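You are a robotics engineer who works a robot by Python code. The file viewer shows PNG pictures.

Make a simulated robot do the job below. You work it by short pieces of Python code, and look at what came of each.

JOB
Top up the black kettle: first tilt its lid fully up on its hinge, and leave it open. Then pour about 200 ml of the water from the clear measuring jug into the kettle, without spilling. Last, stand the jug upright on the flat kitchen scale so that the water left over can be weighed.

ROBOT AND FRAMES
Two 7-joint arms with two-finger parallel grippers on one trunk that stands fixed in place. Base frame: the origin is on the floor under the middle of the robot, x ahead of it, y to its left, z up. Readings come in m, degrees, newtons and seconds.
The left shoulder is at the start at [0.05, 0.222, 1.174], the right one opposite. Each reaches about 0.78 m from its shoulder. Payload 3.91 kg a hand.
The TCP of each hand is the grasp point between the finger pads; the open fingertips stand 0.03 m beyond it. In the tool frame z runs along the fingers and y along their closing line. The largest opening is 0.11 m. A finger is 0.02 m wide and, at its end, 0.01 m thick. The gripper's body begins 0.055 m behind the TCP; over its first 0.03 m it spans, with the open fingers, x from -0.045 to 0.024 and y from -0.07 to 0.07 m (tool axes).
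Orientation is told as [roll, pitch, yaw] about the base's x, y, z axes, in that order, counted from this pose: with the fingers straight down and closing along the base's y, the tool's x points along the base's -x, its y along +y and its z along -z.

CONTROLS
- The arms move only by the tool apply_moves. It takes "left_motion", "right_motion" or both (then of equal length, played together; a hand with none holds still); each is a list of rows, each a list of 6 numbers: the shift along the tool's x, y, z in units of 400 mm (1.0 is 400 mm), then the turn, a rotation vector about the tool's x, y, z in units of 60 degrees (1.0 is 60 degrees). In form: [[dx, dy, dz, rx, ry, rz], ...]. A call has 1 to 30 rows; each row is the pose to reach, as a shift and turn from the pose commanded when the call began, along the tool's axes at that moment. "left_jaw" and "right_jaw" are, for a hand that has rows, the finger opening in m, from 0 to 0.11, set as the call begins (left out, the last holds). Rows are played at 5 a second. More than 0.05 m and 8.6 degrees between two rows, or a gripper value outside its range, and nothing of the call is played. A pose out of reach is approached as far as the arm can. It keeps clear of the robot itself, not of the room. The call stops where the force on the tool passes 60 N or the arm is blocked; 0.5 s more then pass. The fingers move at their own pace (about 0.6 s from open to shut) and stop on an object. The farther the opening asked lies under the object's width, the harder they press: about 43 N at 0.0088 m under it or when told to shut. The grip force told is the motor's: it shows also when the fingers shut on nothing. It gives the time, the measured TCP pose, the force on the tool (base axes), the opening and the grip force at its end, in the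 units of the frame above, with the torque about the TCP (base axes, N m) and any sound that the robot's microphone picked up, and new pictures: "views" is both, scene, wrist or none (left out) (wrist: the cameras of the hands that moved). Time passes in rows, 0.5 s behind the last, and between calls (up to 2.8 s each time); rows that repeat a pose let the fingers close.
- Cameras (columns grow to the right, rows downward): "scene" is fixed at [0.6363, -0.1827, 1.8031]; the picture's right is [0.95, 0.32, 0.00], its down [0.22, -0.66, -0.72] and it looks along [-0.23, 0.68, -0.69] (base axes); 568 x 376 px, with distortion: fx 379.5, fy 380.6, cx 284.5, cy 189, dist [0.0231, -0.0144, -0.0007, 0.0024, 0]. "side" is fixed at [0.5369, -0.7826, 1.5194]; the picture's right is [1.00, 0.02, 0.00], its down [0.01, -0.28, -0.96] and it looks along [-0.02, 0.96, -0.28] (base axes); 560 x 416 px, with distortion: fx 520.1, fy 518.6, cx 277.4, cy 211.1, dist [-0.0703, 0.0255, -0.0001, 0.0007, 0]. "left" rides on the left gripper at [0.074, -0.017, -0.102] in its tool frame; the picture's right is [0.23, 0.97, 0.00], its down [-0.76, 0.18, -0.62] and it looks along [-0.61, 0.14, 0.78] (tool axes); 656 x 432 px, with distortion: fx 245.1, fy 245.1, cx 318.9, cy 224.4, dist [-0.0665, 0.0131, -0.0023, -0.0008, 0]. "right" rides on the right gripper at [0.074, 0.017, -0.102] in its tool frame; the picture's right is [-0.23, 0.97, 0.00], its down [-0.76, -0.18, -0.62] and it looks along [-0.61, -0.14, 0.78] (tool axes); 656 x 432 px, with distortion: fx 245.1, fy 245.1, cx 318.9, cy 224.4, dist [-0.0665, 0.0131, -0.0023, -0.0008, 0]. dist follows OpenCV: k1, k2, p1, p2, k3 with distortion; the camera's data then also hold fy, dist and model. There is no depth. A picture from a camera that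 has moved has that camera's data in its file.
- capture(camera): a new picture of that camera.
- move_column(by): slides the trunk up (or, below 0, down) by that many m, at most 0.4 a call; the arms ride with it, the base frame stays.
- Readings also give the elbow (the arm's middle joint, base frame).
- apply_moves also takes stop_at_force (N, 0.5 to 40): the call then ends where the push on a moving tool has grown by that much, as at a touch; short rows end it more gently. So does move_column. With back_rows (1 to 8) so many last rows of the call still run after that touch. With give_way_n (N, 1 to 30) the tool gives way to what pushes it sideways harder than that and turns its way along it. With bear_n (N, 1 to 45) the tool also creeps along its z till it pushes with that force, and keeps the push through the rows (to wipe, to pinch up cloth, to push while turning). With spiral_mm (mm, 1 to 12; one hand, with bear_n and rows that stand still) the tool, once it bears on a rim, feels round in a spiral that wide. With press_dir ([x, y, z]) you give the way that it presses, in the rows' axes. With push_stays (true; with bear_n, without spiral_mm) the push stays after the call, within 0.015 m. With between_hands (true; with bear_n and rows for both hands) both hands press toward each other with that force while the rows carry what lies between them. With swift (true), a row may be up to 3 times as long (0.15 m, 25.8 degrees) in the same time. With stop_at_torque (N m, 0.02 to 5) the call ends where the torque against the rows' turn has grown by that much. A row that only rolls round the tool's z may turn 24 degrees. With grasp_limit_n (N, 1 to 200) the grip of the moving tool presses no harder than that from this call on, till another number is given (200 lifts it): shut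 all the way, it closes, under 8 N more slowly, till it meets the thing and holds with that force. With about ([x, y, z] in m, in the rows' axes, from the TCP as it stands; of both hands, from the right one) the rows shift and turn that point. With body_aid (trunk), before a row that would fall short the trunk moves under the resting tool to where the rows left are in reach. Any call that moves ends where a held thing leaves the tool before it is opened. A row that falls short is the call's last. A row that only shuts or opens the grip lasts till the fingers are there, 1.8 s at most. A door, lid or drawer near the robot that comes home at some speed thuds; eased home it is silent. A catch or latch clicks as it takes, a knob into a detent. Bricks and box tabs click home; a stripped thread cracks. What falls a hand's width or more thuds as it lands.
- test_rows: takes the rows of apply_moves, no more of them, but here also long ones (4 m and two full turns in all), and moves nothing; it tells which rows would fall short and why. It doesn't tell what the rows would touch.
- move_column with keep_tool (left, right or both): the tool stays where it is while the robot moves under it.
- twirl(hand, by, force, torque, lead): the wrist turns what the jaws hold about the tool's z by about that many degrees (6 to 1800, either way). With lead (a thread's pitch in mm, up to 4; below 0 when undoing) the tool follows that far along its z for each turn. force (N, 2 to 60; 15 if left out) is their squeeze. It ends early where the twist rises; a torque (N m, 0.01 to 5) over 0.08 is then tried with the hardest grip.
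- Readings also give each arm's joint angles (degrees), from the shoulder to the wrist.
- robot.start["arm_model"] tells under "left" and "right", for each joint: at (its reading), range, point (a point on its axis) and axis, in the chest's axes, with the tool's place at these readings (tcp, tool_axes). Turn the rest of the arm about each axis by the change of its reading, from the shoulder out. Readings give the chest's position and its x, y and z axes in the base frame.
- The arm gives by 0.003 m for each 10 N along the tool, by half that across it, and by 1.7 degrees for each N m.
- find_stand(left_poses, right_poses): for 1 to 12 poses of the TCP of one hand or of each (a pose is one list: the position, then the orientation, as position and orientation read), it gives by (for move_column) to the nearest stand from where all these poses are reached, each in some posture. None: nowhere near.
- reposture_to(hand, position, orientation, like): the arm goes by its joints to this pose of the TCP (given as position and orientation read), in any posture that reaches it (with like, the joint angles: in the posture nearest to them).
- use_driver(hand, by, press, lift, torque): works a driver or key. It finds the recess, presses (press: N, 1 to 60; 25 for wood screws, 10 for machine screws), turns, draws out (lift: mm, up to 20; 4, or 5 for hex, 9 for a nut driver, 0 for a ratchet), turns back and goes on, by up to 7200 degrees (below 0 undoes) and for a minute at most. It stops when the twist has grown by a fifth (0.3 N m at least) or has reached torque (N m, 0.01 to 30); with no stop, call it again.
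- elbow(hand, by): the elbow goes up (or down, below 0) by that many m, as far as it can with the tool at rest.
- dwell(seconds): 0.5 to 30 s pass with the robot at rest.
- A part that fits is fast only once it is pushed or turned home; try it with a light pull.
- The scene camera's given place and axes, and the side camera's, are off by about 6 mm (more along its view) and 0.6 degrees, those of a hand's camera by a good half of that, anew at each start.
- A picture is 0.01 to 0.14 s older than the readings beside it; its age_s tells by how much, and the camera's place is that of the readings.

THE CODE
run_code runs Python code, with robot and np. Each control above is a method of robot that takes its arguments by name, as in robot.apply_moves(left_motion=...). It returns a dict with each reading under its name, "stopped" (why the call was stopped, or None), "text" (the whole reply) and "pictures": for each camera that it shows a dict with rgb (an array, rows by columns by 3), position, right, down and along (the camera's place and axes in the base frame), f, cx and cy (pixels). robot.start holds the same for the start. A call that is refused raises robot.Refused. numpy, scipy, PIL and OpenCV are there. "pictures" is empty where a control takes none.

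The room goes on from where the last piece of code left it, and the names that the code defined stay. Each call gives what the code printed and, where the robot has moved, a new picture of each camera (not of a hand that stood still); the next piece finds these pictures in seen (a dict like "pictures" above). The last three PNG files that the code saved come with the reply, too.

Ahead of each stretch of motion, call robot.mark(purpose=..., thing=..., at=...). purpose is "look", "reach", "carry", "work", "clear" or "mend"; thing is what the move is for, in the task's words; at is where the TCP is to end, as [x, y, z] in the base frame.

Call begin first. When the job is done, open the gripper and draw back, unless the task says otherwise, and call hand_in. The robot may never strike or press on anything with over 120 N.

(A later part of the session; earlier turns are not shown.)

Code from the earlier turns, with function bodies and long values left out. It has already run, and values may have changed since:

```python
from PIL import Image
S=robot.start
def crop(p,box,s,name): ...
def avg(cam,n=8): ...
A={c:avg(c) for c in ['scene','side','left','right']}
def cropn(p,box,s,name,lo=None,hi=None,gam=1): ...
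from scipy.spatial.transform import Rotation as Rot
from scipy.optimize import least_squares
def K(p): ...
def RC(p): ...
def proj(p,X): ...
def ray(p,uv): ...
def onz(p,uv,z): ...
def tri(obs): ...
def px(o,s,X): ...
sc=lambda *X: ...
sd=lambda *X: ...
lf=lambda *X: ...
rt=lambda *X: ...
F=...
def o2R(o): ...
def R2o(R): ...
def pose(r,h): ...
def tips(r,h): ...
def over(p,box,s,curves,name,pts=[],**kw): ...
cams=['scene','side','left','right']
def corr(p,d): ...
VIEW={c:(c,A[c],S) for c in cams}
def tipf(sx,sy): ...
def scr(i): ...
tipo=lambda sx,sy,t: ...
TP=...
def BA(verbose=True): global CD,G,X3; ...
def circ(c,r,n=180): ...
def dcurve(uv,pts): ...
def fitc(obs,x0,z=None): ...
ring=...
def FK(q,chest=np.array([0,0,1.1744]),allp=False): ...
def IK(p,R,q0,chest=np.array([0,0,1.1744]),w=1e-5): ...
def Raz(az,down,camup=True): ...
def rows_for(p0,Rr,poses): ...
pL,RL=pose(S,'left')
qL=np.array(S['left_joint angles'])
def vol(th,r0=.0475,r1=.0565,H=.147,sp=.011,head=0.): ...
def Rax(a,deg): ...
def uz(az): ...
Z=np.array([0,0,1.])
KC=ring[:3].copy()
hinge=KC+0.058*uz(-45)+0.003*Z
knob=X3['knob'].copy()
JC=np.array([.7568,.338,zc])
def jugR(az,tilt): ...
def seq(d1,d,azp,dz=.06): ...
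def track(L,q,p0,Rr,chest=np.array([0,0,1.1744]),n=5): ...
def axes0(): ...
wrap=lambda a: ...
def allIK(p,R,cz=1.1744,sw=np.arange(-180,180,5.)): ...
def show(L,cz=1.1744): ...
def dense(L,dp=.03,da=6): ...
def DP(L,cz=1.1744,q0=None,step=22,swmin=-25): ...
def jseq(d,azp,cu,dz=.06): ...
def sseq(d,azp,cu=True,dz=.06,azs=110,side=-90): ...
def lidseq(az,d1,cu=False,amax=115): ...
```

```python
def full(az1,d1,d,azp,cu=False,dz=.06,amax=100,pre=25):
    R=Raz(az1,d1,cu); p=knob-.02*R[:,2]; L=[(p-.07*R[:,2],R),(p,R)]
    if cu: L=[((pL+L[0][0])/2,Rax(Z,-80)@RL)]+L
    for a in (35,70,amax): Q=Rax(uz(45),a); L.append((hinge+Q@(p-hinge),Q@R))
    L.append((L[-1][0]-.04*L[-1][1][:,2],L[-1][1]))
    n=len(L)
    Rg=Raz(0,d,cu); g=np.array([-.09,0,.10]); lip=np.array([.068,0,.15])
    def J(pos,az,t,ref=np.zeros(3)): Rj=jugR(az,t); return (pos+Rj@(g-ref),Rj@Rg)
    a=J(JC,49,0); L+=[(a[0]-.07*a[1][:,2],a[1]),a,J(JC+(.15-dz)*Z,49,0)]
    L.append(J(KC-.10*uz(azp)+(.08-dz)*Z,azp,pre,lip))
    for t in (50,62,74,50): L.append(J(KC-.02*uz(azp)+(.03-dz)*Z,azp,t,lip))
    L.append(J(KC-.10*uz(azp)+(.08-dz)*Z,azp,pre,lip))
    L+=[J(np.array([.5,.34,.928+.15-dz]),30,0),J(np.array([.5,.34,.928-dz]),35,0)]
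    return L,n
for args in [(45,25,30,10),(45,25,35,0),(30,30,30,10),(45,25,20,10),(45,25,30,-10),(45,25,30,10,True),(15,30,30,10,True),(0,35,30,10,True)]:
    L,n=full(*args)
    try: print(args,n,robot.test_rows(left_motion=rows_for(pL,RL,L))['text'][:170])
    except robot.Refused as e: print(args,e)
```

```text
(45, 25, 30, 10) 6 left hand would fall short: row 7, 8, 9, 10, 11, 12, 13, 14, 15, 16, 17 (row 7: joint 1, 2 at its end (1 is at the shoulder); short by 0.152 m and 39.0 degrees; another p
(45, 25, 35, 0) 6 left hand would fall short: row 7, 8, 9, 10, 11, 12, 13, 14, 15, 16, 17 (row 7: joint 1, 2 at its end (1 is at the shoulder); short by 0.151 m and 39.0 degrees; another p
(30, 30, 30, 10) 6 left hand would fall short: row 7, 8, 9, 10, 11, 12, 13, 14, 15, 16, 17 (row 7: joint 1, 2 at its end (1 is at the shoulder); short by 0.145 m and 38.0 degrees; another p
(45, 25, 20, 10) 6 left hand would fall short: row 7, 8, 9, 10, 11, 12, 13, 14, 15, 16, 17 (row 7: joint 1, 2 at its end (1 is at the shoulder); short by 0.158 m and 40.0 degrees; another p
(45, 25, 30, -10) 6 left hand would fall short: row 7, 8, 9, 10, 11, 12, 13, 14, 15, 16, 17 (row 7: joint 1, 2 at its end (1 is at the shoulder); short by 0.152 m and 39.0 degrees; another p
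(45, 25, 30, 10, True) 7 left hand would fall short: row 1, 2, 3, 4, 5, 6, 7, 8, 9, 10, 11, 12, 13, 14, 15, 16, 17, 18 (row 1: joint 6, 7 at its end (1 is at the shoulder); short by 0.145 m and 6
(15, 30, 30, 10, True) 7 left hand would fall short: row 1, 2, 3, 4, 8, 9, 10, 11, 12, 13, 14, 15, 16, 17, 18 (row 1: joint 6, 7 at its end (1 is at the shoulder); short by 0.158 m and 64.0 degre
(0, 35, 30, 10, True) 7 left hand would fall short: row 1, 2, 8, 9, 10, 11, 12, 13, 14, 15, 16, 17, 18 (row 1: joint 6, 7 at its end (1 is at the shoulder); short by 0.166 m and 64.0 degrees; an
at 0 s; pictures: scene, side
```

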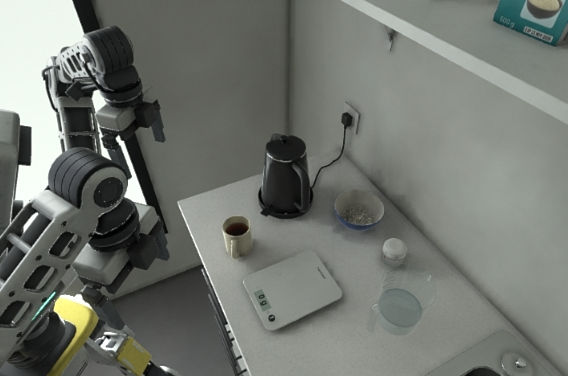

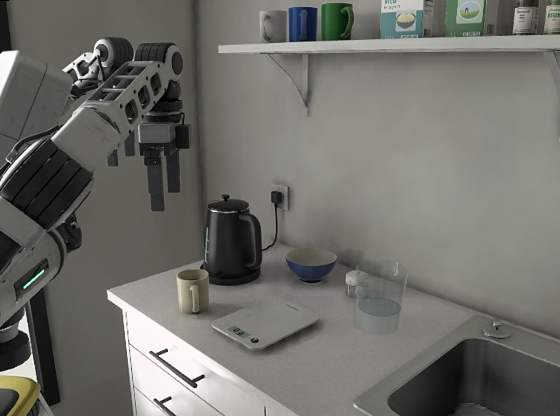

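```python
def sweep(qa,qb,cz=1.1744,Rg=None,n=10):
    for s in np.linspace(0,1,n+1):
        q=np.array(qa)+(np.array(qb)-qa)*s; p,R,P=FK(q,np.array([0,0,cz]),True)
        ex='' if Rg is None else ('jug up',(R@Rg.T)[:,2].round(2),'base',(p+R@Rg.T@np.array([.09,0,-.10])).round(2))
        print(round(s,1),'tcp',p.round(2),'z',R[:,2].round(2),'elb',P[3].round(2),'wr',P[5].round(2),'dk',np.hypot(*(p+.03*R[:,2]-KC)[:2]).round(2),ex)
def pick(p,R,br,sw,cz=1.1744):
    o=[x for x in allIK(p,R,cz) if x[:2]==br]; b=min(o,key=lambda x:abs(x[2]-sw)); print('pick',b[2],b[4].round()); return b[4]
L,n=full(45,25,30,10); Lu,_=full(45,25,30,10,True)
qa=pick(*L[5],(1,1),135)
print('opt1 cam under'); sweep(qa,pick(*L[6],(0,0),105))
print('opt1 cam up'); sweep(qa,pick(*Lu[7],(0,1),105))
print('opt2'); sweep(qL,pick(*L[0],(1,0),60))
print('track after'); track(L,pick(*L[0],(1,0),60),*L[0],n=10)
print('track jug'); track(L[6:],pick(*L[6],(0,0),105),*L[6],n=15);
```

```text
pick 135.0 [ -23.  131.    1.  121. -152.  101. -150.]
opt1 cam under
pick 105.0 [  94.   17. -106.   65.   41.  -89.  103.]
0.0 tcp [0.41 0.52 1.18] z [0.35 0.94 0.07] elb [0.14 0.45 1.35] wr [0.35 0.34 1.17] dk 0.11 
0.1 tcp [0.38 0.58 1.08] z [ 0.2   0.86 -0.47] elb [0.1  0.48 1.31] wr [0.34 0.41 1.17] dk 0.05 
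0.2 tcp [0.37 0.55 0.98] z [ 0.24  0.47 -0.85] elb [0.07 0.51 1.26] wr [0.33 0.46 1.15] dk 0.08 
0.3 tcp [0.42 0.48 0.94] z [ 0.45 -0.02 -0.89] elb [0.06 0.52 1.2 ] wr [0.33 0.49 1.11] dk 0.18 
0.4 tcp [0.49 0.42 0.94] z [ 0.7  -0.32 -0.64] elb [0.08 0.52 1.15] wr [0.35 0.48 1.06] dk 0.28 
0.5 tcp [0.56 0.38 0.96] z [ 0.88 -0.34 -0.32] elb [0.12 0.5  1.1 ] wr [0.39 0.44 1.02] dk 0.35 
0.6 tcp [0.62 0.36 0.98] z [ 0.97 -0.17 -0.14] elb [0.17 0.48 1.08] wr [0.44 0.39 1.01] dk 0.41 
0.7 tcp [0.67 0.33 0.98] z [ 0.98  0.04 -0.17] elb [0.23 0.44 1.08] wr [0.48 0.32 1.02] dk 0.46 
0.8 tcp [0.69 0.29 0.98] z [ 0.92  0.25 -0.31] elb [0.28 0.4  1.1 ] wr [0.52 0.24 1.04] dk 0.49 
0.9 tcp [0.69 0.25 1.  ] z [ 0.78  0.44 -0.45] elb [0.32 0.35 1.14] wr [0.54 0.17 1.08] dk 0.51 
1.0 tcp [0.66 0.22 1.04] z [ 0.57  0.65 -0.5 ] elb [0.34 0.29 1.19] wr [0.55 0.1  1.14] dk 0.51 
opt1 cam up
pick 105.0 [  94.   17. -106.   65. -139.   89.  103.]
0.0 tcp [0.41 0.52 1.18] z [0.35 0.94 0.07] elb [0.14 0.45 1.35] wr [0.35 0.34 1.17] dk 0.11 
0.1 tcp [0.36 0.6  1.16] z [ 0.12  0.99 -0.06] elb [0.1  0.48 1.31] wr [0.34 0.41 1.17] dk 0.02 
0.2 tcp [0.32 0.65 1.1 ] z [-0.03  0.97 -0.24] elb [0.07 0.51 1.26] wr [0.33 0.46 1.15] dk 0.06 
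0.3 tcp [0.31 0.66 1.02] z [-0.11  0.9  -0.43] elb [0.06 0.52 1.2 ] wr [0.33 0.49 1.11] dk 0.07 
0.4 tcp [0.33 0.63 0.95] z [-0.12  0.8  -0.59] elb [0.08 0.52 1.15] wr [0.35 0.48 1.06] dk 0.04 
0.5 tcp [0.38 0.58 0.89] z [-0.08  0.71 -0.7 ] elb [0.12 0.5  1.1 ] wr [0.39 0.44 1.02] dk 0.05 
0.6 tcp [0.44 0.51 0.86] z [ 0.01  0.64 -0.77] elb [0.17 0.48 1.08] wr [0.44 0.39 1.01] dk 0.14 
0.7 tcp [0.5  0.43 0.86] z [ 0.12  0.6  -0.79] elb [0.23 0.44 1.08] wr [0.48 0.32 1.02] dk 0.24 
0.8 tcp [0.57 0.36 0.9 ] z [ 0.25  0.6  -0.76] elb [0.28 0.4  1.1 ] wr [0.52 0.24 1.04] dk 0.34 
0.9 tcp [0.62 0.29 0.96] z [ 0.41  0.62 -0.67] elb [0.32 0.35 1.14] wr [0.54 0.17 1.08] dk 0.43 
1.0 tcp [0.66 0.22 1.04] z [ 0.57  0.65 -0.5 ] elb [0.34 0.29 1.19] wr [0.55 0.1  1.14] dk 0.51 
opt2
pick 60.0 [124. 120. -89. 127.  47. -78.  43.]
0.0 tcp [0.19 0.28 1.35] z [-0. -0. -1.] elb [-0.04  0.39  1.4 ] wr [0.19 0.28 1.54] dk 0.4 
0.1 tcp [0.22 0.27 1.36] z [ 0.28 -0.31 -0.91] elb [-0.07  0.4   1.38] wr [0.16 0.33 1.53] dk 0.41 
0.2 tcp [0.24 0.28 1.39] z [ 0.55 -0.54 -0.64] elb [-0.1   0.42  1.35] wr [0.14 0.38 1.51] dk 0.4 
0.3 tcp [0.26 0.3  1.43] z [ 0.74 -0.62 -0.25] elb [-0.11  0.43  1.31] wr [0.12 0.42 1.48] dk 0.37 
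0.4 tcp [0.27 0.35 1.47] z [ 0.84 -0.52  0.14] elb [-0.13  0.44  1.28] wr [0.11 0.45 1.45] dk 0.32 
0.5 tcp [0.27 0.43 1.49] z [ 0.86 -0.27  0.43] elb [-0.13  0.45  1.24] wr [0.1  0.48 1.41] dk 0.24 
0.6 tcp [0.27 0.51 1.48] z [0.83 0.06 0.55] elb [-0.13  0.46  1.21] wr [0.11 0.49 1.37] dk 0.16 
0.7 tcp [0.27 0.57 1.43] z [0.79 0.38 0.48] elb [-0.12  0.47  1.17] wr [0.12 0.5  1.34] dk 0.1 
0.8 tcp [0.28 0.62 1.35] z [0.76 0.6  0.24] elb [-0.1   0.48  1.14] wr [0.14 0.5  1.31] dk 0.07 
0.9 tcp [0.29 0.62 1.27] z [ 0.72  0.68 -0.09] elb [-0.08  0.48  1.12] wr [0.16 0.49 1.28] dk 0.05 
1.0 tcp [0.3  0.6  1.18] z [ 0.64  0.64 -0.42] elb [-0.06  0.49  1.1 ] wr [0.18 0.48 1.26] dk 0.06 
track after
pick 60.0 [124. 120. -89. 127.  47. -78.  43.]
1 [0.3   0.599 1.185] [124. 120. -89. 127.  47. -78.  43.] 0.0 elb [-0.06  0.49  1.1 ] wr [0.18 0.48 1.26]
2 [0.345 0.644 1.155] [122. 115. -98. 114.  42. -66.  44.] 0.0 elb [-0.04  0.5   1.12] wr [0.22 0.52 1.24]
3 [0.368 0.621 1.191] [116. 102. -95. 116.  29. -84.  28.] 0.0 elb [0.01 0.52 1.15] wr [0.28 0.47 1.26]
4 [0.401 0.588 1.201] [109.  90. -98. 116.  12. -96.   9.] 0.0 elb [0.07 0.52 1.18] wr [0.33 0.41 1.23]
5 [0.429 0.56  1.188] [ 104.   83. -105.  114.   -3. -101.   -8.] 0.0 elb [0.11 0.51 1.18] wr [0.36 0.38 1.17]
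6 [0.415 0.522 1.185] [ 104.   81. -106.  121.   -3. -110.   -8.] 0.0 elb [0.11 0.51 1.18] wr [0.35 0.34 1.17]
7 [0.658 0.224 1.042] [ 89.  18. -97.  65.  33. -92.  99.] 0.0 elb [0.34 0.29 1.17] wr [0.55 0.1  1.14]
8 [0.698 0.27  1.007] [ 86.  16. -98.  49.  32. -78.  94.] 0.0 elb [0.34 0.28 1.15] wr [0.59 0.15 1.1 ]
9 [0.698 0.27  1.097] [ 94.  17. -95.  51.  35. -84.  87.] 0.0 elb [0.34 0.29 1.19] wr [0.59 0.15 1.19]
10 [0.109 0.601 1.16 ] [ 115.  135.  -61.  105.   98. -107.  -20.] 0.0 elb [-0.13  0.45  1.1 ] wr [0.   0.58 1.32]
11 [0.212 0.619 1.178] [  81.  110.  -47.   87.   93. -115.  -10.] 0.0 elb [-0.03  0.51  1.2 ] wr [0.18 0.61 1.36]
12 [0.233 0.623 1.205] [  33.  113.  -16.   73.  103. -115.  -14.] 0.0 elb [0.01 0.5  1.28] wr [0.24 0.62 1.39]
13 [0.259 0.627 1.227] [  -3.  125.   -6.   54.  118. -115.  -25.] 0.0 elb [0.08 0.47 1.34] wr [0.3  0.64 1.41]
14 [0.212 0.619 1.178] [ 48. 126. -42.  87. 116. -93. -16.] 0.0 elb [-0.06  0.47  1.29] wr [0.18 0.61 1.36]
15 [0.109 0.601 1.16 ] [ 87. 147. -63. 105. 116. -82. -27.] 0.0 elb [-0.19  0.4   1.2 ] wr [0.   0.58 1.32]
16 [0.422 0.295 1.118] [-18. 147.  18. 141.  54. -67. 130.] 0.0 elb [0.15 0.38 1.41] wr [0.28 0.21 1.21]
17 [0.426 0.288 0.968] [-60. 147.  26. 134.  33. -88. 149.] 0.0 elb [0.28 0.38 1.29] wr [0.29 0.19 1.06]
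track jug
pick 105.0 [  94.   17. -106.   65.   41.  -89.  103.]
1 [0.658 0.224 1.042] [  94.   17. -106.   65.   41.  -89.  103.] 0.0 elb [0.34 0.29 1.19] wr [0.55 0.1  1.14]
2 [0.698 0.27  1.007] [  89.   15. -107.   49.   39.  -76.   98.] 0.0 elb [0.34 0.28 1.17] wr [0.59 0.15 1.1 ]
3 [0.698 0.27  1.097] [  98.   16. -105.   51.   43.  -81.   90.] 0.0 elb [0.34 0.29 1.21] wr [0.59 0.15 1.19]
4 [0.109 0.601 1.16 ] [ 122.  132.  -61.  105.   93. -113.  -19.] 0.0 elb [-0.11  0.45  1.08] wr [0.   0.58 1.32]
5 [0.212 0.619 1.178] [  81.  110.  -47.   87.   93. -115.  -10.] 0.0 elb [-0.03  0.51  1.2 ] wr [0.18 0.61 1.36]
6 [0.233 0.623 1.205] [  33.  113.  -16.   73.  103. -115.  -14.] 0.0 elb [0.01 0.5  1.28] wr [0.24 0.62 1.39]
7 [0.259 0.627 1.227] [  -3.  125.   -6.   54.  118. -115.  -25.] 0.0 elb [0.08 0.47 1.34] wr [0.3  0.64 1.41]
8 [0.212 0.619 1.178] [ 49. 126. -42.  87. 115. -93. -16.] 0.0 elb [-0.06  0.47  1.29] wr [0.18 0.61 1.36]
9 [0.109 0.601 1.16 ] [ 86. 147. -63. 105. 116. -82. -27.] 0.0 elb [-0.19  0.4   1.2 ] wr [0.   0.58 1.32]
10 [0.422 0.295 1.118] [-18. 147.  18. 141.  54. -67. 130.] 0.0 elb [0.15 0.38 1.41] wr [0.28 0.21 1.21]
11 [0.426 0.288 0.968] [-60. 147.  26. 134.  33. -88. 149.] 0.0 elb [0.28 0.38 1.29] wr [0.29 0.19 1.06]
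at 0 s; pictures: none, as the robot has not moved
```

```python
Rk=Raz(45,20,False); pk=knob-.02*Rk[:,2]; ppre=pk-.06*Rk[:,2]+.015*Z
ql=pick(ppre,Rk,(1,0),60); sweep(qL,ql,n=5)
robot.mark(purpose='reach',thing='kettle lid',at=ppre.tolist())
r=robot.reposture_to(hand='left',position=ppre.tolist(),orientation=R2o(Rk).tolist(),like=ql.tolist())
print(r['text']); r1=r
```

```text
pick 60.0 [125. 121. -92. 127.  42. -73.  44.]
0.0 tcp [0.19 0.28 1.35] z [-0. -0. -1.] elb [-0.04  0.39  1.4 ] wr [0.19 0.28 1.54] dk 0.4 
0.2 tcp [0.24 0.28 1.38] z [ 0.55 -0.52 -0.65] elb [-0.1   0.42  1.35] wr [0.14 0.38 1.51] dk 0.4 
0.4 tcp [0.27 0.36 1.46] z [ 0.85 -0.52  0.1 ] elb [-0.13  0.44  1.28] wr [0.11 0.45 1.44] dk 0.32 
0.6 tcp [0.27 0.5  1.47] z [0.84 0.03 0.54] elb [-0.13  0.46  1.2 ] wr [0.11 0.5  1.37] dk 0.16 
0.8 tcp [0.28 0.61 1.35] z [0.77 0.58 0.29] elb [-0.11  0.47  1.14] wr [0.13 0.5  1.3 ] dk 0.07 
1.0 tcp [0.3  0.6  1.19] z [ 0.66  0.66 -0.34] elb [-0.06  0.49  1.09] wr [0.18 0.48 1.25] dk 0.05 
time: 5.2
left_position: [0.3043, 0.6035, 1.1888]
left_orientation: [0.5, -70.1, 44.8]
left_ft_force: [0.9, 0.6, 0.3]
left_wrist_torque: [-0.01, -0.01, 0.0]
left_opening: 0.11
left_finger_force: 0.1
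left_joint angles: [54.3, 134.8, -57.8, 127.3, 40.5, -42.1, 83.7]
left_elbow: [-0.1019, 0.445, 1.2975]
right_position: [0.339, 0.0354, 1.3315]
right_orientation: [0.1, -0.1, 0.0]
right_ft_force: [0.6, 0.4, 0.3]
right_wrist_torque: [0.01, 0.0, -0.03]
right_opening: 0.1101
right_finger_force: 0.1
right_joint angles: [134.9, 0.9, -81.1, 63.1, -50.5, 115.1, -104.9]
right_elbow: [0.2601, -0.2073, 1.3884]
trunk travel left (down, up): [-0.416, 0.066]
chest position: [0.0, 0.0002, 1.1749]
chest axes: [[1.0, 0.0, 0.0], [0.0, 1.0, 0.0], [0.0, 0.0, 1.0]]
at 5 s; pictures: scene, left, side
```

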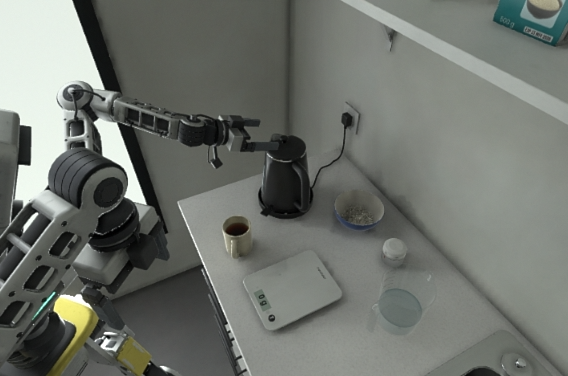

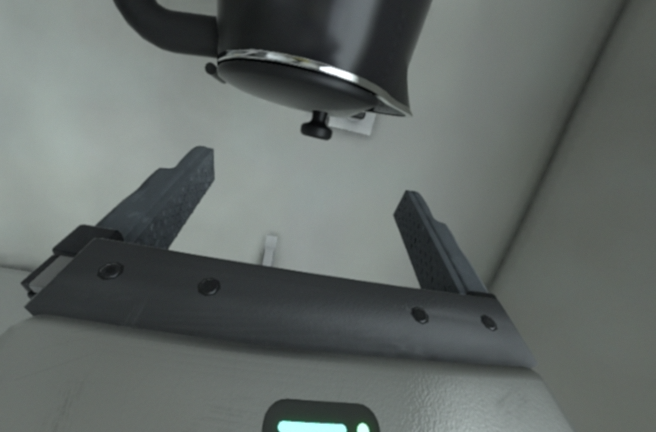

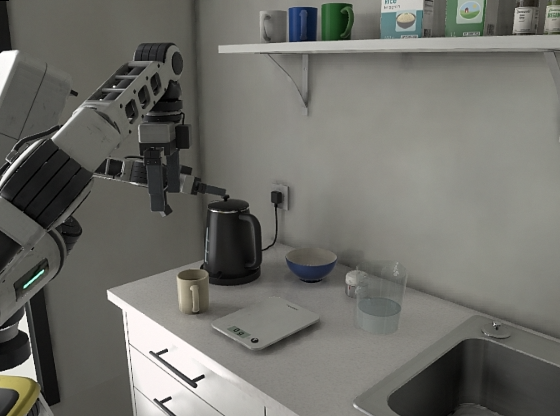

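```python
B1=avg('left',8); CB1=corr(B1,CD['left'])
over(CB1,(190,25,425,155),6,[circ(ring[:3],ring[3]),np.array([hinge-.015*uz(45),hinge+.015*uz(45)])],'a.png',pts=[knob,X3['plug']],gam=.7)
cropn(CB1,(190,25,425,155),6,'b.png',gam=.6)
pL,RL=pose(r1,'left'); qL=np.array(r1['left_joint angles'])
for args in [(45,20,30,10),(45,20,35,0),(35,20,30,10),(45,20,20,10),(45,30,30,10)]:
    L,n=full(*args)
    print(args,n,robot.test_rows(left_motion=rows_for(pL,RL,L))['text'][:170])
track(full(45,20,30,10)[0],qL,pL,RL,n=10);
```

```text
(45, 20, 30, 10) 6 left hand would fall short: row 16, 17 (row 16: joint 4 at its end (1 is at the shoulder); short by 0.225 m and 16.0 degrees; another posture of the arm reaches the last 
(45, 20, 35, 0) 6 left hand would fall short: row 16, 17 (row 16: joint 4 at its end (1 is at the shoulder); short by 0.167 m and 14.0 degrees; another posture of the arm reaches the last 
(35, 20, 30, 10) 6 left hand would fall short: row 16, 17 (row 16: joint 4 at its end (1 is at the shoulder); short by 0.225 m and 16.0 degrees; another posture of the arm reaches the last 
(45, 20, 20, 10) 6 left hand would fall short: row 16, 17 (row 16: joint 4 at its end (1 is at the shoulder); short by 0.257 m and 19.0 degrees; another posture of the arm reaches the last 
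(45, 30, 30, 10) 6 left hand would fall short: row 16, 17 (row 16: joint 4 at its end (1 is at the shoulder); short by 0.225 m and 16.0 degrees; another posture of the arm reaches the last 
1 [0.298 0.597 1.177] [ 56. 136. -61. 130.  38. -42.  85.] 0.0 elb [-0.11  0.44  1.29] wr [0.17 0.47 1.24]
2 [0.345 0.643 1.153] [ 53. 123. -62. 117.  33. -41.  85.] 0.0 elb [-0.06  0.48  1.27] wr [0.22 0.52 1.22]
3 [0.367 0.621 1.189] [ 33. 121. -39. 118.  33. -61.  60.] 0.0 elb [-0.02  0.48  1.3 ] wr [0.27 0.47 1.24]
4 [0.4   0.588 1.201] [  6. 121. -17. 118.  27. -79.  41.] 0.0 elb [0.05 0.48 1.33] wr [0.32 0.42 1.22]
5 [0.427 0.561 1.188] [-17. 131.  -9. 117.  23. -88.  31.] 0.0 elb [0.13 0.45 1.35] wr [0.35 0.39 1.18]
6 [0.41  0.524 1.185] [-17. 133.  -6. 125.  26. -95.  32.] 0.0 elb [0.13 0.44 1.36] wr [0.33 0.35 1.17]
7 [0.658 0.224 1.042] [-66. 147.  54.  92.  50. -70. 113.] 0.0798 elb [0.29 0.37 1.27] wr [0.48 0.18 1.17]
8 [0.698 0.27  1.007] [-66. 147.  45.  85.  50. -58. 113.] 0.0915 elb [0.29 0.37 1.27] wr [0.51 0.23 1.14]
9 [0.698 0.27  1.097] [-66. 147.  57.  81.  52. -68. 102.] 0.0689 elb [0.29 0.37 1.27] wr [0.52 0.21 1.21]
10 [0.109 0.601 1.16 ] [ -55.   49.  118.  105.   92. -115.  -19.] 0.0 elb [-0.11  0.46  1.08] wr [0.   0.58 1.32]
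11 [0.212 0.619 1.178] [ -66.   70.  110.   93.   84. -115.  -10.] 0.0338 elb [-0.03  0.51  1.15] wr [0.16 0.61 1.34]
12 [0.233 0.623 1.205] [ -66.   77.  108.   88.   80. -115.  -10.] 0.0771 elb [0.   0.52 1.16] wr [0.2  0.61 1.35]
13 [0.259 0.627 1.227] [ -66.   85.  105.   79.   75. -115.  -13.] 0.1156 elb [0.04 0.52 1.18] wr [0.25 0.62 1.35]
14 [0.212 0.619 1.178] [ -66.   70.  110.   93.   84. -115.  -10.] 0.0338 elb [-0.03  0.51  1.15] wr [0.16 0.61 1.34]
15 [0.109 0.601 1.16 ] [ -59.   48.  119.  105.   94. -112.  -19.] 0.0 elb [-0.12  0.45  1.08] wr [0.   0.58 1.32]
16 [0.422 0.295 1.118] [ -65.  115.   73.  141.   43. -100.  101.] 0.0 elb [0.18 0.48 1.23] wr [0.28 0.21 1.21]
17 [0.426 0.288 0.968] [-66. 139.  34. 134.  29. -93. 141.] 0.0 elb [0.27 0.41 1.25] wr [0.29 0.19 1.06]
at 5 s; pictures: scene, side, a.png, b.png
```

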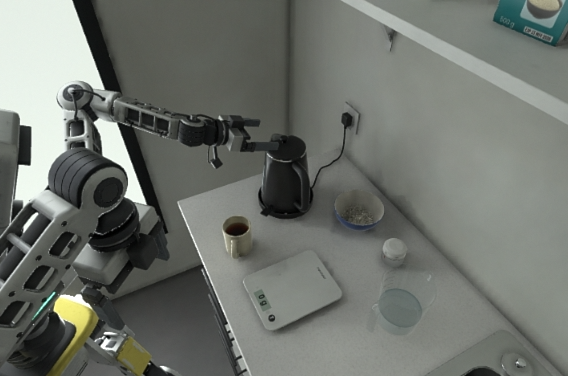

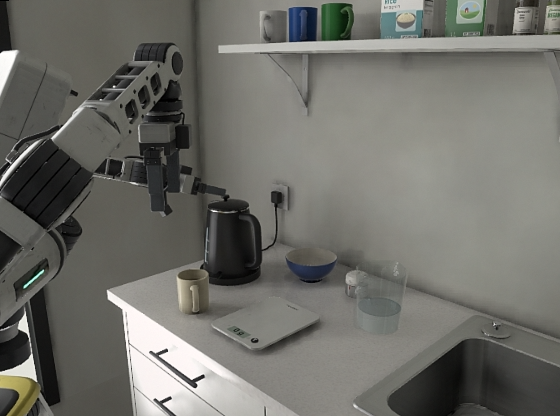

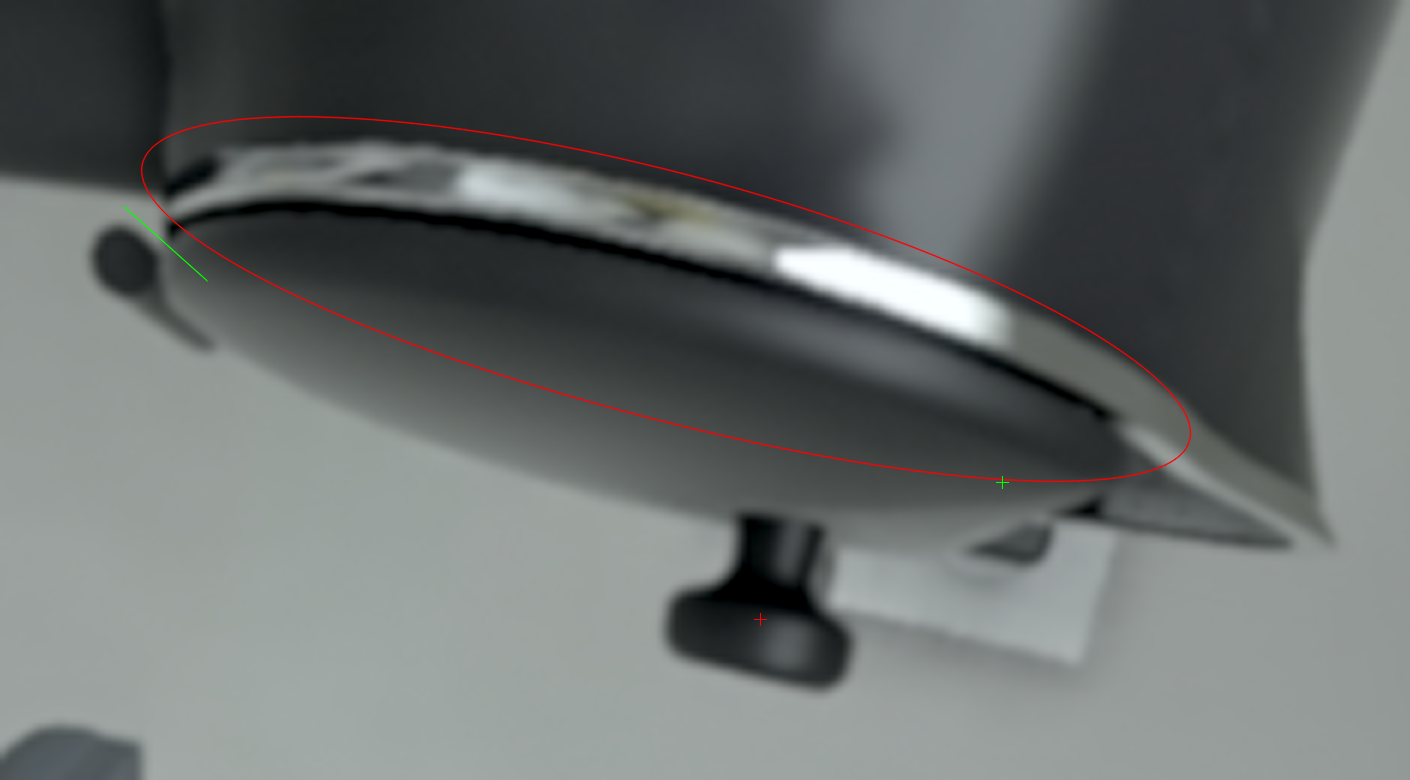

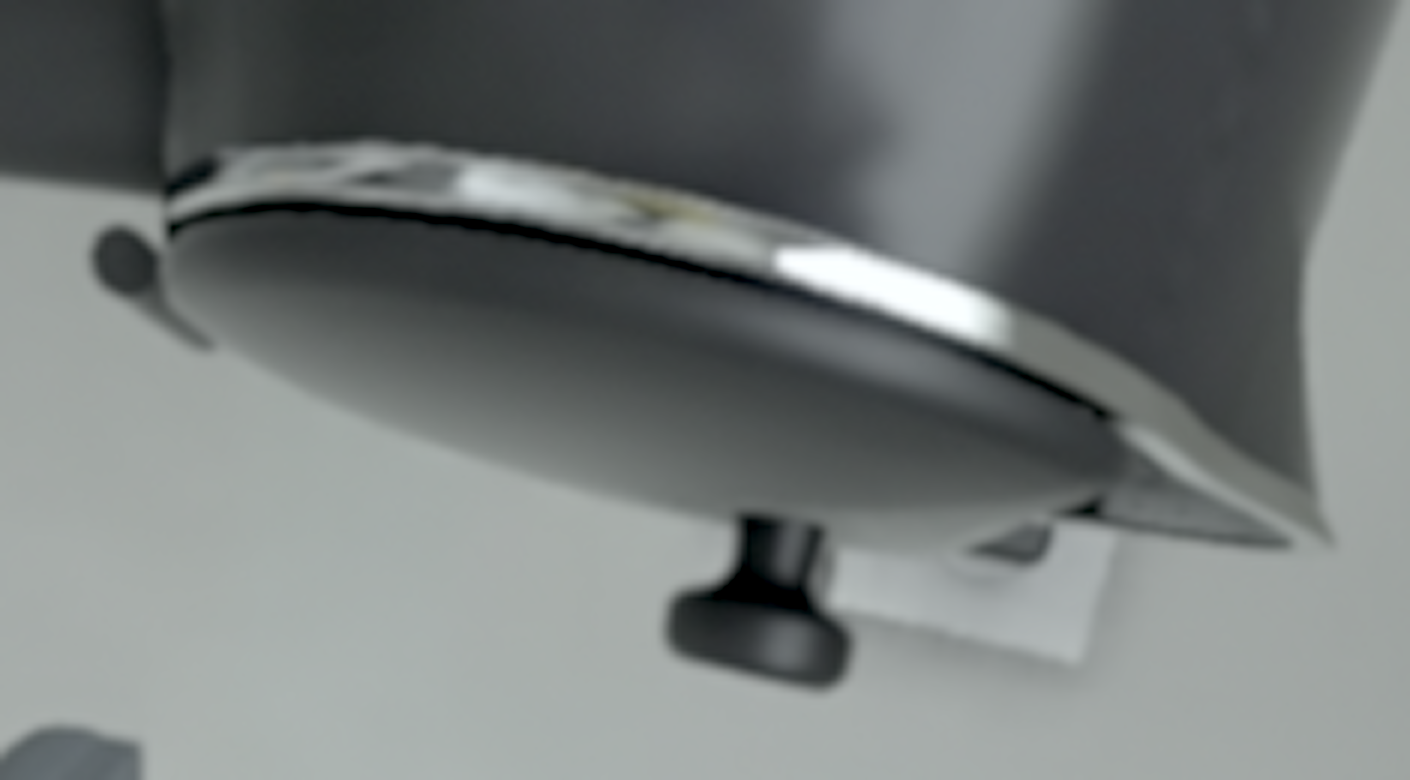

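```python
VIEW['l1']=('left',B1,r1); l1=lambda *X:px((190,25),6,X)
F['knob']={'l1':l1(759,638),'scene':px((255,125),10,(290,130)),'side':px((200,185),10,(254,115)),'left':px((395,150),7,(688,745))}
F['pl_tl']={'l1':l1(1082,665),'side':sd(543,40),'scene':sc(556,7),'left':lf(1241,1197)}
F['pl_tr']={'l1':l1(832,608),'side':sd(593,48),'scene':sc(596,41),'left':lf(1112,1243)}
F['ksp']={'l1':l1(1338,548),'left':px((395,150),7,(892,588))}
BA()
C={c:corr(A[c],CD[c]) for c in cams}; CB1=corr(B1,CD['left'])
ring=fitc([(C['scene'],px((240,115),8,[(222,315),(250,342),(300,364),(350,372),(400,371),(500,335),(522,305)])),
(C['side'],px((185,180),8,[(190,232),(230,248),(300,259),(350,260),(400,254),(470,240),(505,222)])),
(C['left'],px((395,150),7,[(440,632),(500,590),(570,558),(625,545),(690,537)])),
(CB1,[l1(166,208),l1(250,176),l1(370,171),l1(500,188),l1(650,220),l1(800,262),l1(950,310),l1(1060,362)])],ring)
knob=X3['knob'].copy(); KC=ring[:3].copy()
print('spout az',np.degrees(np.arctan2(*(X3['ksp']-KC)[1::-1])),'knob az',np.degrees(np.arctan2(*(knob-KC)[1::-1])))
kh=tri([(C['scene'],px((240,115),8,(515,755))),(C['side'],px((185,180),8,(580,685))),(C['right'],rt(955,385)))]); print('handle az',np.degrees(np.arctan2(*(X3['ksp']-kh)[1::-1])))
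def onplane(p,uv,X,n):
    d=ray(p,uv); return p['position']+d*((X-p['position'])@n/(d@n))
for hl in (.012,.015,.018,.02):
    a=onplane(CB1,l1(125,260),KC-hl*uz(45),uz(45))+hl*uz(45); b=onplane(CB1,l1(214,324),KC+hl*uz(45),uz(45))-hl*uz(45); print(hl,a,b,np.linalg.norm((a-KC)[:2]))
for X in [(667,620),(853,655),(750,680),(770,600),(783,520),(740,540),(822,555)]: print(X,onplane(CB1,l1(*X),knob,uz(45)))
```

```text
Traceback (most recent call last):
  File "code21", line 15
    kh=tri([(C['scene'],px((240,115),8,(515,755))),(C['side'],px((185,180),8,(580,685))),(C['right'],rt(955,385)))]); print('handle az',np.degrees(np.arctan2(*(X3['ksp']-kh)[1::-1])))
                                                                                                                 ^
SyntaxError: closing parenthesis ')' does not match opening parenthesis '['
at 5 s; pictures: none, as the robot has not moved
```

```python
VIEW['l1']=('left',B1,r1); l1=lambda *X:px((190,25),6,X)
F['knob']={'l1':l1(759,638),'scene':px((255,125),10,(290,130)),'side':px((200,185),10,(254,115)),'left':px((395,150),7,(688,745))}
F['pl_tl']={'l1':l1(1082,665),'side':sd(543,40),'scene':sc(556,7),'left':lf(1241,1197)}
F['pl_tr']={'l1':l1(832,608),'side':sd(593,48),'scene':sc(596,41),'left':lf(1112,1243)}
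F['ksp']={'l1':l1(1338,548),'left':px((395,150),7,(892,588))}
BA()
C={c:corr(A[c],CD[c]) for c in cams}; CB1=corr(B1,CD['left'])
ring=fitc([(C['scene'],px((240,115),8,[(222,315),(250,342),(300,364),(350,372),(400,371),(500,335),(522,305)])),
(C['side'],px((185,180),8,[(190,232),(230,248),(300,259),(350,260),(400,254),(470,240),(505,222)])),
(C['left'],px((395,150),7,[(440,632),(500,590),(570,558),(625,545),(690,537)])),
(CB1,[l1(166,208),l1(250,176),l1(370,171),l1(500,188),l1(650,220),l1(800,262),l1(950,310),l1(1060,362)])],ring)
knob=X3['knob'].copy(); KC=ring[:3].copy()
azof=lambda v:np.degrees(np.arctan2(v[1],v[0]))
print('spout az',azof(X3['ksp']-KC),'knob az',azof(knob-KC))
kh=tri([(C['scene'],px((240,115),8,(515,755))),(C['side'],px((185,180),8,(580,685))),(C['right'],rt(955,385))]); print('handle az',azof(X3['ksp']-kh))
def onplane(p,uv,X,n):
    d=ray(p,uv); return p['position']+d*((X-p['position'])@n/(d@n))
for hl in (.012,.015,.018,.02):
    a=onplane(CB1,l1(125,260),KC-hl*uz(45),uz(45))+hl*uz(45); b=onplane(CB1,l1(214,324),KC+hl*uz(45),uz(45))-hl*uz(45); print(hl,a,b,np.linalg.norm((a-KC)[:2]))
for X in [(667,620),(853,655),(750,680),(770,600),(783,520),(740,540),(822,555)]: print(X,onplane(CB1,l1(*X),knob,uz(45)))
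```

```text
rms 0.5894330695500407 1.9246799174844398
{'scene': array([-0.0007,  0.0084,  0.0014, -0.0023, -0.0022, -0.0054]), 'side': array([ 0.0038, -0.0006,  0.0039, -0.0037,  0.0015, -0.0056]), 'left': array([ 0.0039,  0.0011,  0.0099,  0.0027, -0.0021,  0.0013]), 'right': array([-0.0005,  0.0014, -0.0042, -0.0065,  0.0012,  0.0034])} [ 0.0096  0.03    0.0225 -0.063   0.0451  0.0248]
button [0.4637 0.2311 0.9296]
0 [0.4195 0.2777 0.9293]
g [0.4307 0.2625 0.9294]
logo [0.5468 0.3946 0.9293]
corner [0.0336 0.5291 0.9091]
red [0.6993 0.4924 0.9397]
knob [0.3551 0.6534 1.1484]
plug [0.4949 0.9054 1.0811]
hnear [0.3252 0.2362 0.8072]
hfar [0.1869 0.3763 0.8078]
plugsink [1.0185 0.3019 0.9353]
pl_tl [0.4768 0.9425 1.1204]
pl_tr [0.5331 0.8872 1.1227]
ksp [0.3078 0.6989 1.1229]
[0.3649 0.6472 1.1231 0.0594] rms 0.93
spout az 137.88446582581938 knob az 147.87961694392408
handle az 136.58898880737664
0.012 [0.408  0.6041 1.1264] [0.4062 0.6059 1.1269] 0.06096752271918386
0.015 [0.4073 0.6049 1.127 ] [0.4069 0.6053 1.1265] 0.05992635864147329
0.018 [0.4066 0.6056 1.1275] [0.4075 0.6047 1.126 ] 0.05888519456376276
0.02 [0.4061 0.6061 1.1278] [0.4079 0.6043 1.1257] 0.058191085178622565
(667, 620) [0.3628 0.6457 1.149 ]
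(853, 655) [0.3469 0.6616 1.148 ]
(750, 680) [0.355  0.6535 1.1535]
(770, 600) [0.3547 0.6538 1.1442]
(783, 520) [0.355  0.6535 1.1353]
(740, 540) [0.3581 0.6504 1.1385]
(822, 555) [0.3513 0.6572 1.138 ]
at 5 s; pictures: none, as the robot has not moved
```

```python
robs=[(C['scene'],px((240,115),8,[(222,315),(250,342),(300,364),(350,372),(400,371),(500,335),(522,305)])),
(C['side'],px((185,180),8,[(190,232),(230,248),(300,259),(350,260),(400,254),(470,240),(505,222)])),
(C['left'],px((395,150),7,[(440,632),(500,590),(570,558),(625,545),(690,537)])),
(CB1,[l1(166,208),l1(250,176),l1(370,171),l1(500,188),l1(650,220),l1(800,262),l1(950,310),l1(1060,362)])]
ring=fitc(robs,[.366,.643,1.121,.057]); KC=ring[:3].copy()
print('spout az',azof(X3['ksp']-KC),'knob az',azof(knob-KC),'handle',azof(kh-KC))
for hl in (.012,.015,.018):
    a=onplane(CB1,l1(125,260),KC-hl*uz(45),uz(45))+hl*uz(45); b=onplane(CB1,l1(214,324),KC+hl*uz(45),uz(45))-hl*uz(45); print(hl,a,b,np.linalg.norm((a-KC)[:2]))
over(CB1,(190,25,425,155),6,[circ(ring[:3],ring[3]),circ(knob,.0113)],'a.png',pts=[knob,X3['plug'],X3['pl_tl'],X3['pl_tr'],X3['ksp']],gam=.7)
print(B1['position'],pose(r1,'left')[0]+pose(r1,'left')[1]@[.074,-.017,-.102],A['left']['position'],pose(S,'left')[0]+pose(S,'left')[1]@[.074,-.017,-.102])
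s1={c:corr(avg(c,6),CD[c]) for c in ('scene','side')}
a=over(s1['scene'],(225,105,315,175),8,tips(r1,'left'),None,pts=[knob],gam=.7);b=over(s1['side'],(170,160,260,230),8,tips(r1,'left'),None,pts=[knob],gam=.7)
Image.fromarray(np.hstack([a,b])).save('b.png')
```

```text
[0.3649 0.6472 1.1231 0.0594] rms 0.93
spout az 137.88446545322904 knob az 147.87961431656782 handle -44.24073764329641
0.012 [0.408  0.6041 1.1264] [0.4062 0.6059 1.1269] 0.06096752228498253
0.015 [0.4073 0.6049 1.127 ] [0.4069 0.6053 1.1265] 0.059926358207271914
0.018 [0.4066 0.6056 1.1275] [0.4075 0.6047 1.126 ] 0.0588851941295615
[0.2305 0.5049 1.1535] [0.2311 0.5056 1.1539] [0.1142 0.2667 1.4542] [0.1154 0.2666 1.4541]
at 5 s; pictures: a.png, b.png
```

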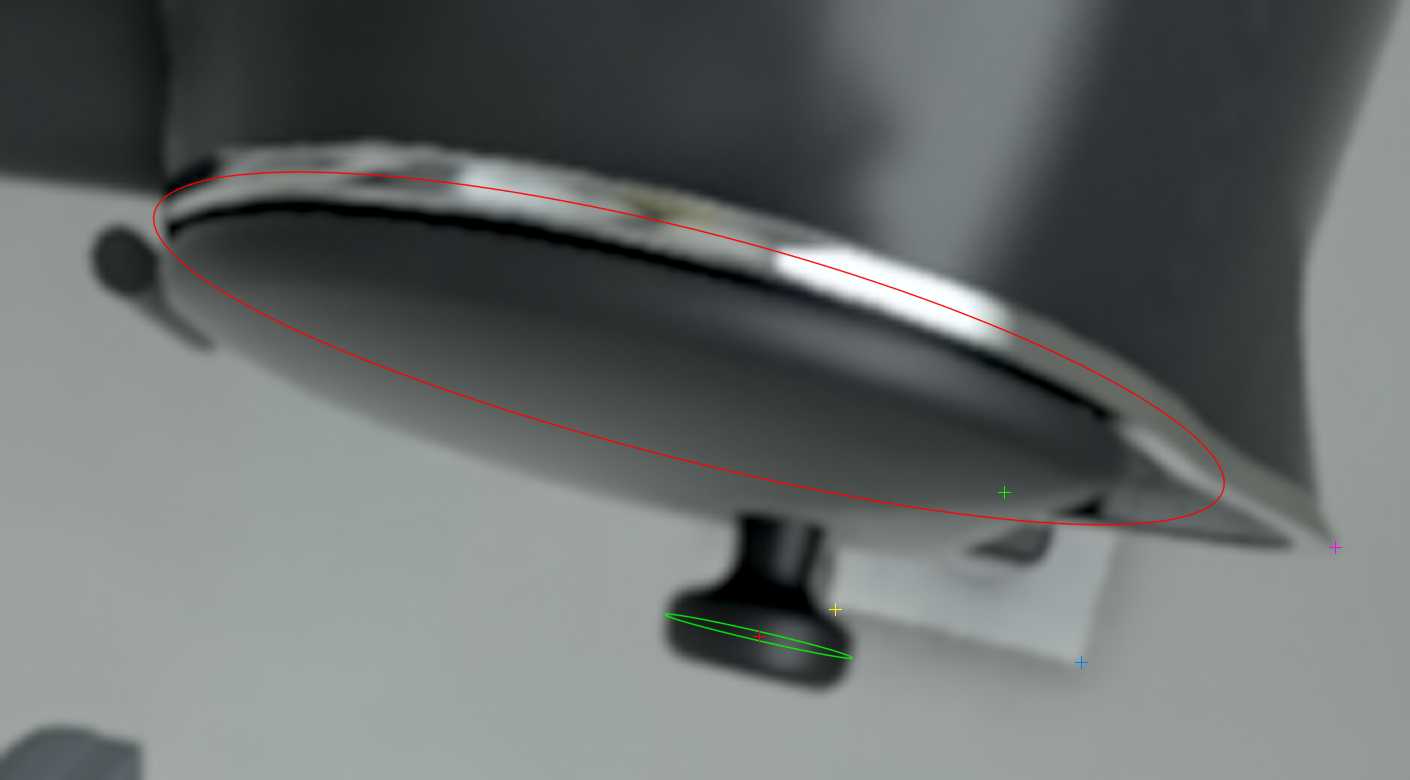

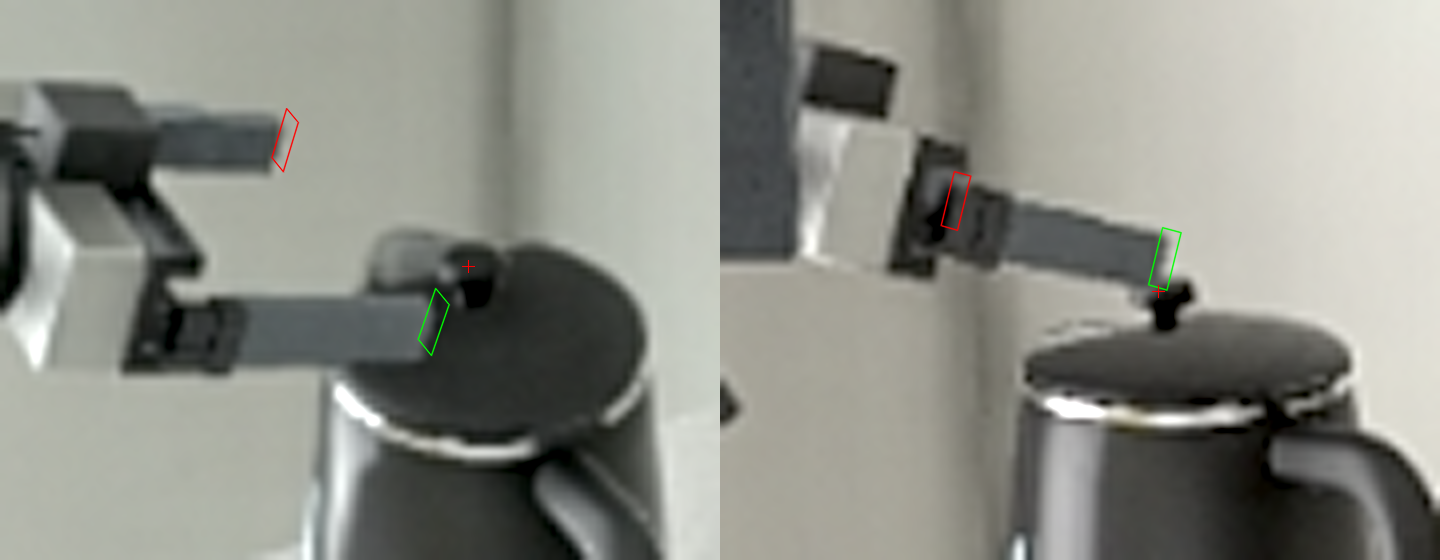

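```python
VIEW['scene1']=('scene',A['scene'],r1); VIEW['side1']=('side',A['side'],r1)
TP+=[('scene1','left',tipf(1,1),px((225,105),8,(268,172))),('scene1','left',tipo(1,-1,.007),px((225,105),8,(418,359))),
     ('side1','left',tipf(-1,-1),px((170,160),8,(1167-720,232)))]
def BA2(ref,verbose=True):
    # arm poses other than 'ref' may be off by about 2 mm and 0.25 degrees
    global CD,G,X3,VC
    names=list(F); X0=[tri([(VIEW[v][1],uv) for v,uv in F[k].items()]) for k in names]
    keys=sorted({(c,r['time']) for c,p,r in VIEW.values() if c in('left','right')}-{('left',ref['time'])})
    g0=np.array([.01,.03,.024,-.064,.046,.026]); gs=np.array([.0005,.0007,.002,.01,.01,.01]); nk=6*len(keys)
    def un(x):
        D={c:x[6*i:6*i+6] for i,c in enumerate(cams)}; E=dict(zip(keys,x[30:30+nk].reshape(-1,6)))
        def tp(r,h):
            p,R=pose(r,h); e=E.get((h,r['time']),np.zeros(6)); Q=Rot.from_rotvec(e[3:]).as_matrix(); return p+e[:3],Q@R,p,Q
        V={}
        for v,(c,p,r) in VIEW.items():
            q=corr(p,D[c])
            if c in('left','right'):
                p1,R1,p0,Q=tp(r,c); q['position']=p1+Q@(q['position']-p0)
                for a in('right','down','along'): q[a]=Q@q[a]
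            V[v]=q
        return D,tp,V
    def res(x):
        D,tp,V=un(x); g=x[24:30]; X=x[30+nk:].reshape(-1,3); o=[]
        for k,Xk in zip(names,X):
            for v,uv in F[k].items(): o+=list((proj(V[v],Xk)[0]-uv)/(.25 if k=='knob' and v!='left' else 1.0 if k in('plug','hnear','hfar','plugsink','knob','pl_tl','pl_tr','ksp') else .4))
        for v,h,f,uv in TP:
            r=VIEW[v][2]; p,R=tp(r,h)[:2]; o+=list((proj(V[v],p+R@f(g,r[h+'_opening']/2))[0]-uv)/.5)
        for c in cams: o+=list(D[c]/((1 if c in('scene','side') else .6)*np.array([.005,.005,.012,.008,.008,.008])))
        o+=list((g-g0)/gs)+list((x[30:30+nk].reshape(-1,6)/[.002,.002,.002,.004,.004,.004]).ravel())
        zs=[X[names.index(k)][2] for k in ['button','0','g','logo']]; o+=list((zs-np.mean(zs))/.0005)
        return np.array(o)
    s=least_squares(res,np.r_[np.zeros(24),g0,np.zeros(nk),np.ravel(X0)],x_scale=.01)
    CD,_,VC=un(s.x); G=s.x[24:30]; X3=dict(zip(names,s.x[30+nk:].reshape(-1,3)))
    print('rms',np.sqrt(np.mean(s.fun**2)),np.abs(s.fun).max()); print(CD,G); print(keys,s.x[30:30+nk].reshape(-1,6))
    if verbose:
        for k in names: print(k,X3[k])
BA2(r1)
C={c:VC[c] for c in cams}; CB1=VC['l1']; knob=X3['knob'].copy()
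robs=[(p,o[1]) for p,o in zip([C['scene'],C['side'],C['left'],CB1],robs)]; robs[3]=(CB1,robs[3][1][:-1])
ring=fitc(robs,[.366,.643,1.121,.057]); KC=ring[:3].copy()
print('spout az',azof(X3['ksp']-KC),'knob az',azof(knob-KC),np.hypot(*(knob-KC)[:2]))
for hl in (.012,.015,.018):
    m=(KC+knob)/2; a=onplane(CB1,l1(125,260),m-hl*uz(45),uz(45))+hl*uz(45); b=onplane(CB1,l1(214,324),m+hl*uz(45),uz(45))-hl*uz(45); print(hl,a,b,np.linalg.norm((a-KC)[:2]),(a-knob)@uz(-45))
over(CB1,(190,25,425,155),6,[circ(ring[:3],ring[3]),circ(knob,.0115)],'a.png',pts=[knob,X3['plug'],X3['pl_tl'],X3['pl_tr'],X3['ksp']],gam=.7);
```

```text
rms 0.482320846326718 2.1189784581301865
{'scene': array([-0.002 ,  0.0052, -0.0007, -0.0005, -0.0057, -0.0048]), 'side': array([ 0.0028, -0.0026,  0.0018, -0.0036, -0.0002, -0.0017]), 'left': array([ 0.004 ,  0.0007,  0.0098,  0.0065, -0.0005,  0.0007]), 'right': array([-0.0002,  0.0009, -0.0043, -0.0023,  0.0036,  0.0026])} [ 0.0096  0.0298  0.0226 -0.0629  0.0453  0.0249]
[('left', 0.0), ('right', 0.0)] [[-0.0005  0.0001  0.0009  0.0012 -0.0007  0.0012]
 [-0.0004  0.0023  0.0002  0.001  -0.0011 -0.0007]]
button [0.4656 0.232  0.9308]
0 [0.4214 0.2786 0.9305]
g [0.4326 0.2634 0.9305]
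logo [0.5492 0.3956 0.9306]
corner [0.035  0.5307 0.9083]
red [0.702  0.493  0.9418]
knob [0.3577 0.6567 1.1488]
plug [0.4973 0.9081 1.0825]
hnear [0.3276 0.2373 0.8075]
hfar [0.1891 0.3773 0.8076]
plugsink [1.0211 0.301  0.9396]
pl_tl [0.4789 0.9457 1.1218]
pl_tr [0.5354 0.8901 1.1241]
ksp [0.3093 0.7022 1.1228]
[0.3669 0.6489 1.1225 0.0594] rms 0.56
spout az 137.25153414548558 knob az 139.84500216560613 0.0120356325648123
0.012 [0.41   0.6051 1.1263] [0.4081 0.607  1.1269] 0.06138950090345904 0.07338002397636852
0.015 [0.4093 0.6059 1.1268] [0.4087 0.6064 1.1265] 0.06034824749468135 0.07233873426183149
0.018 [0.4085 0.6066 1.1273] [0.4094 0.6058 1.126 ] 0.05930699536076709 0.0712974445472946
at 5 s; pictures: a.png
```

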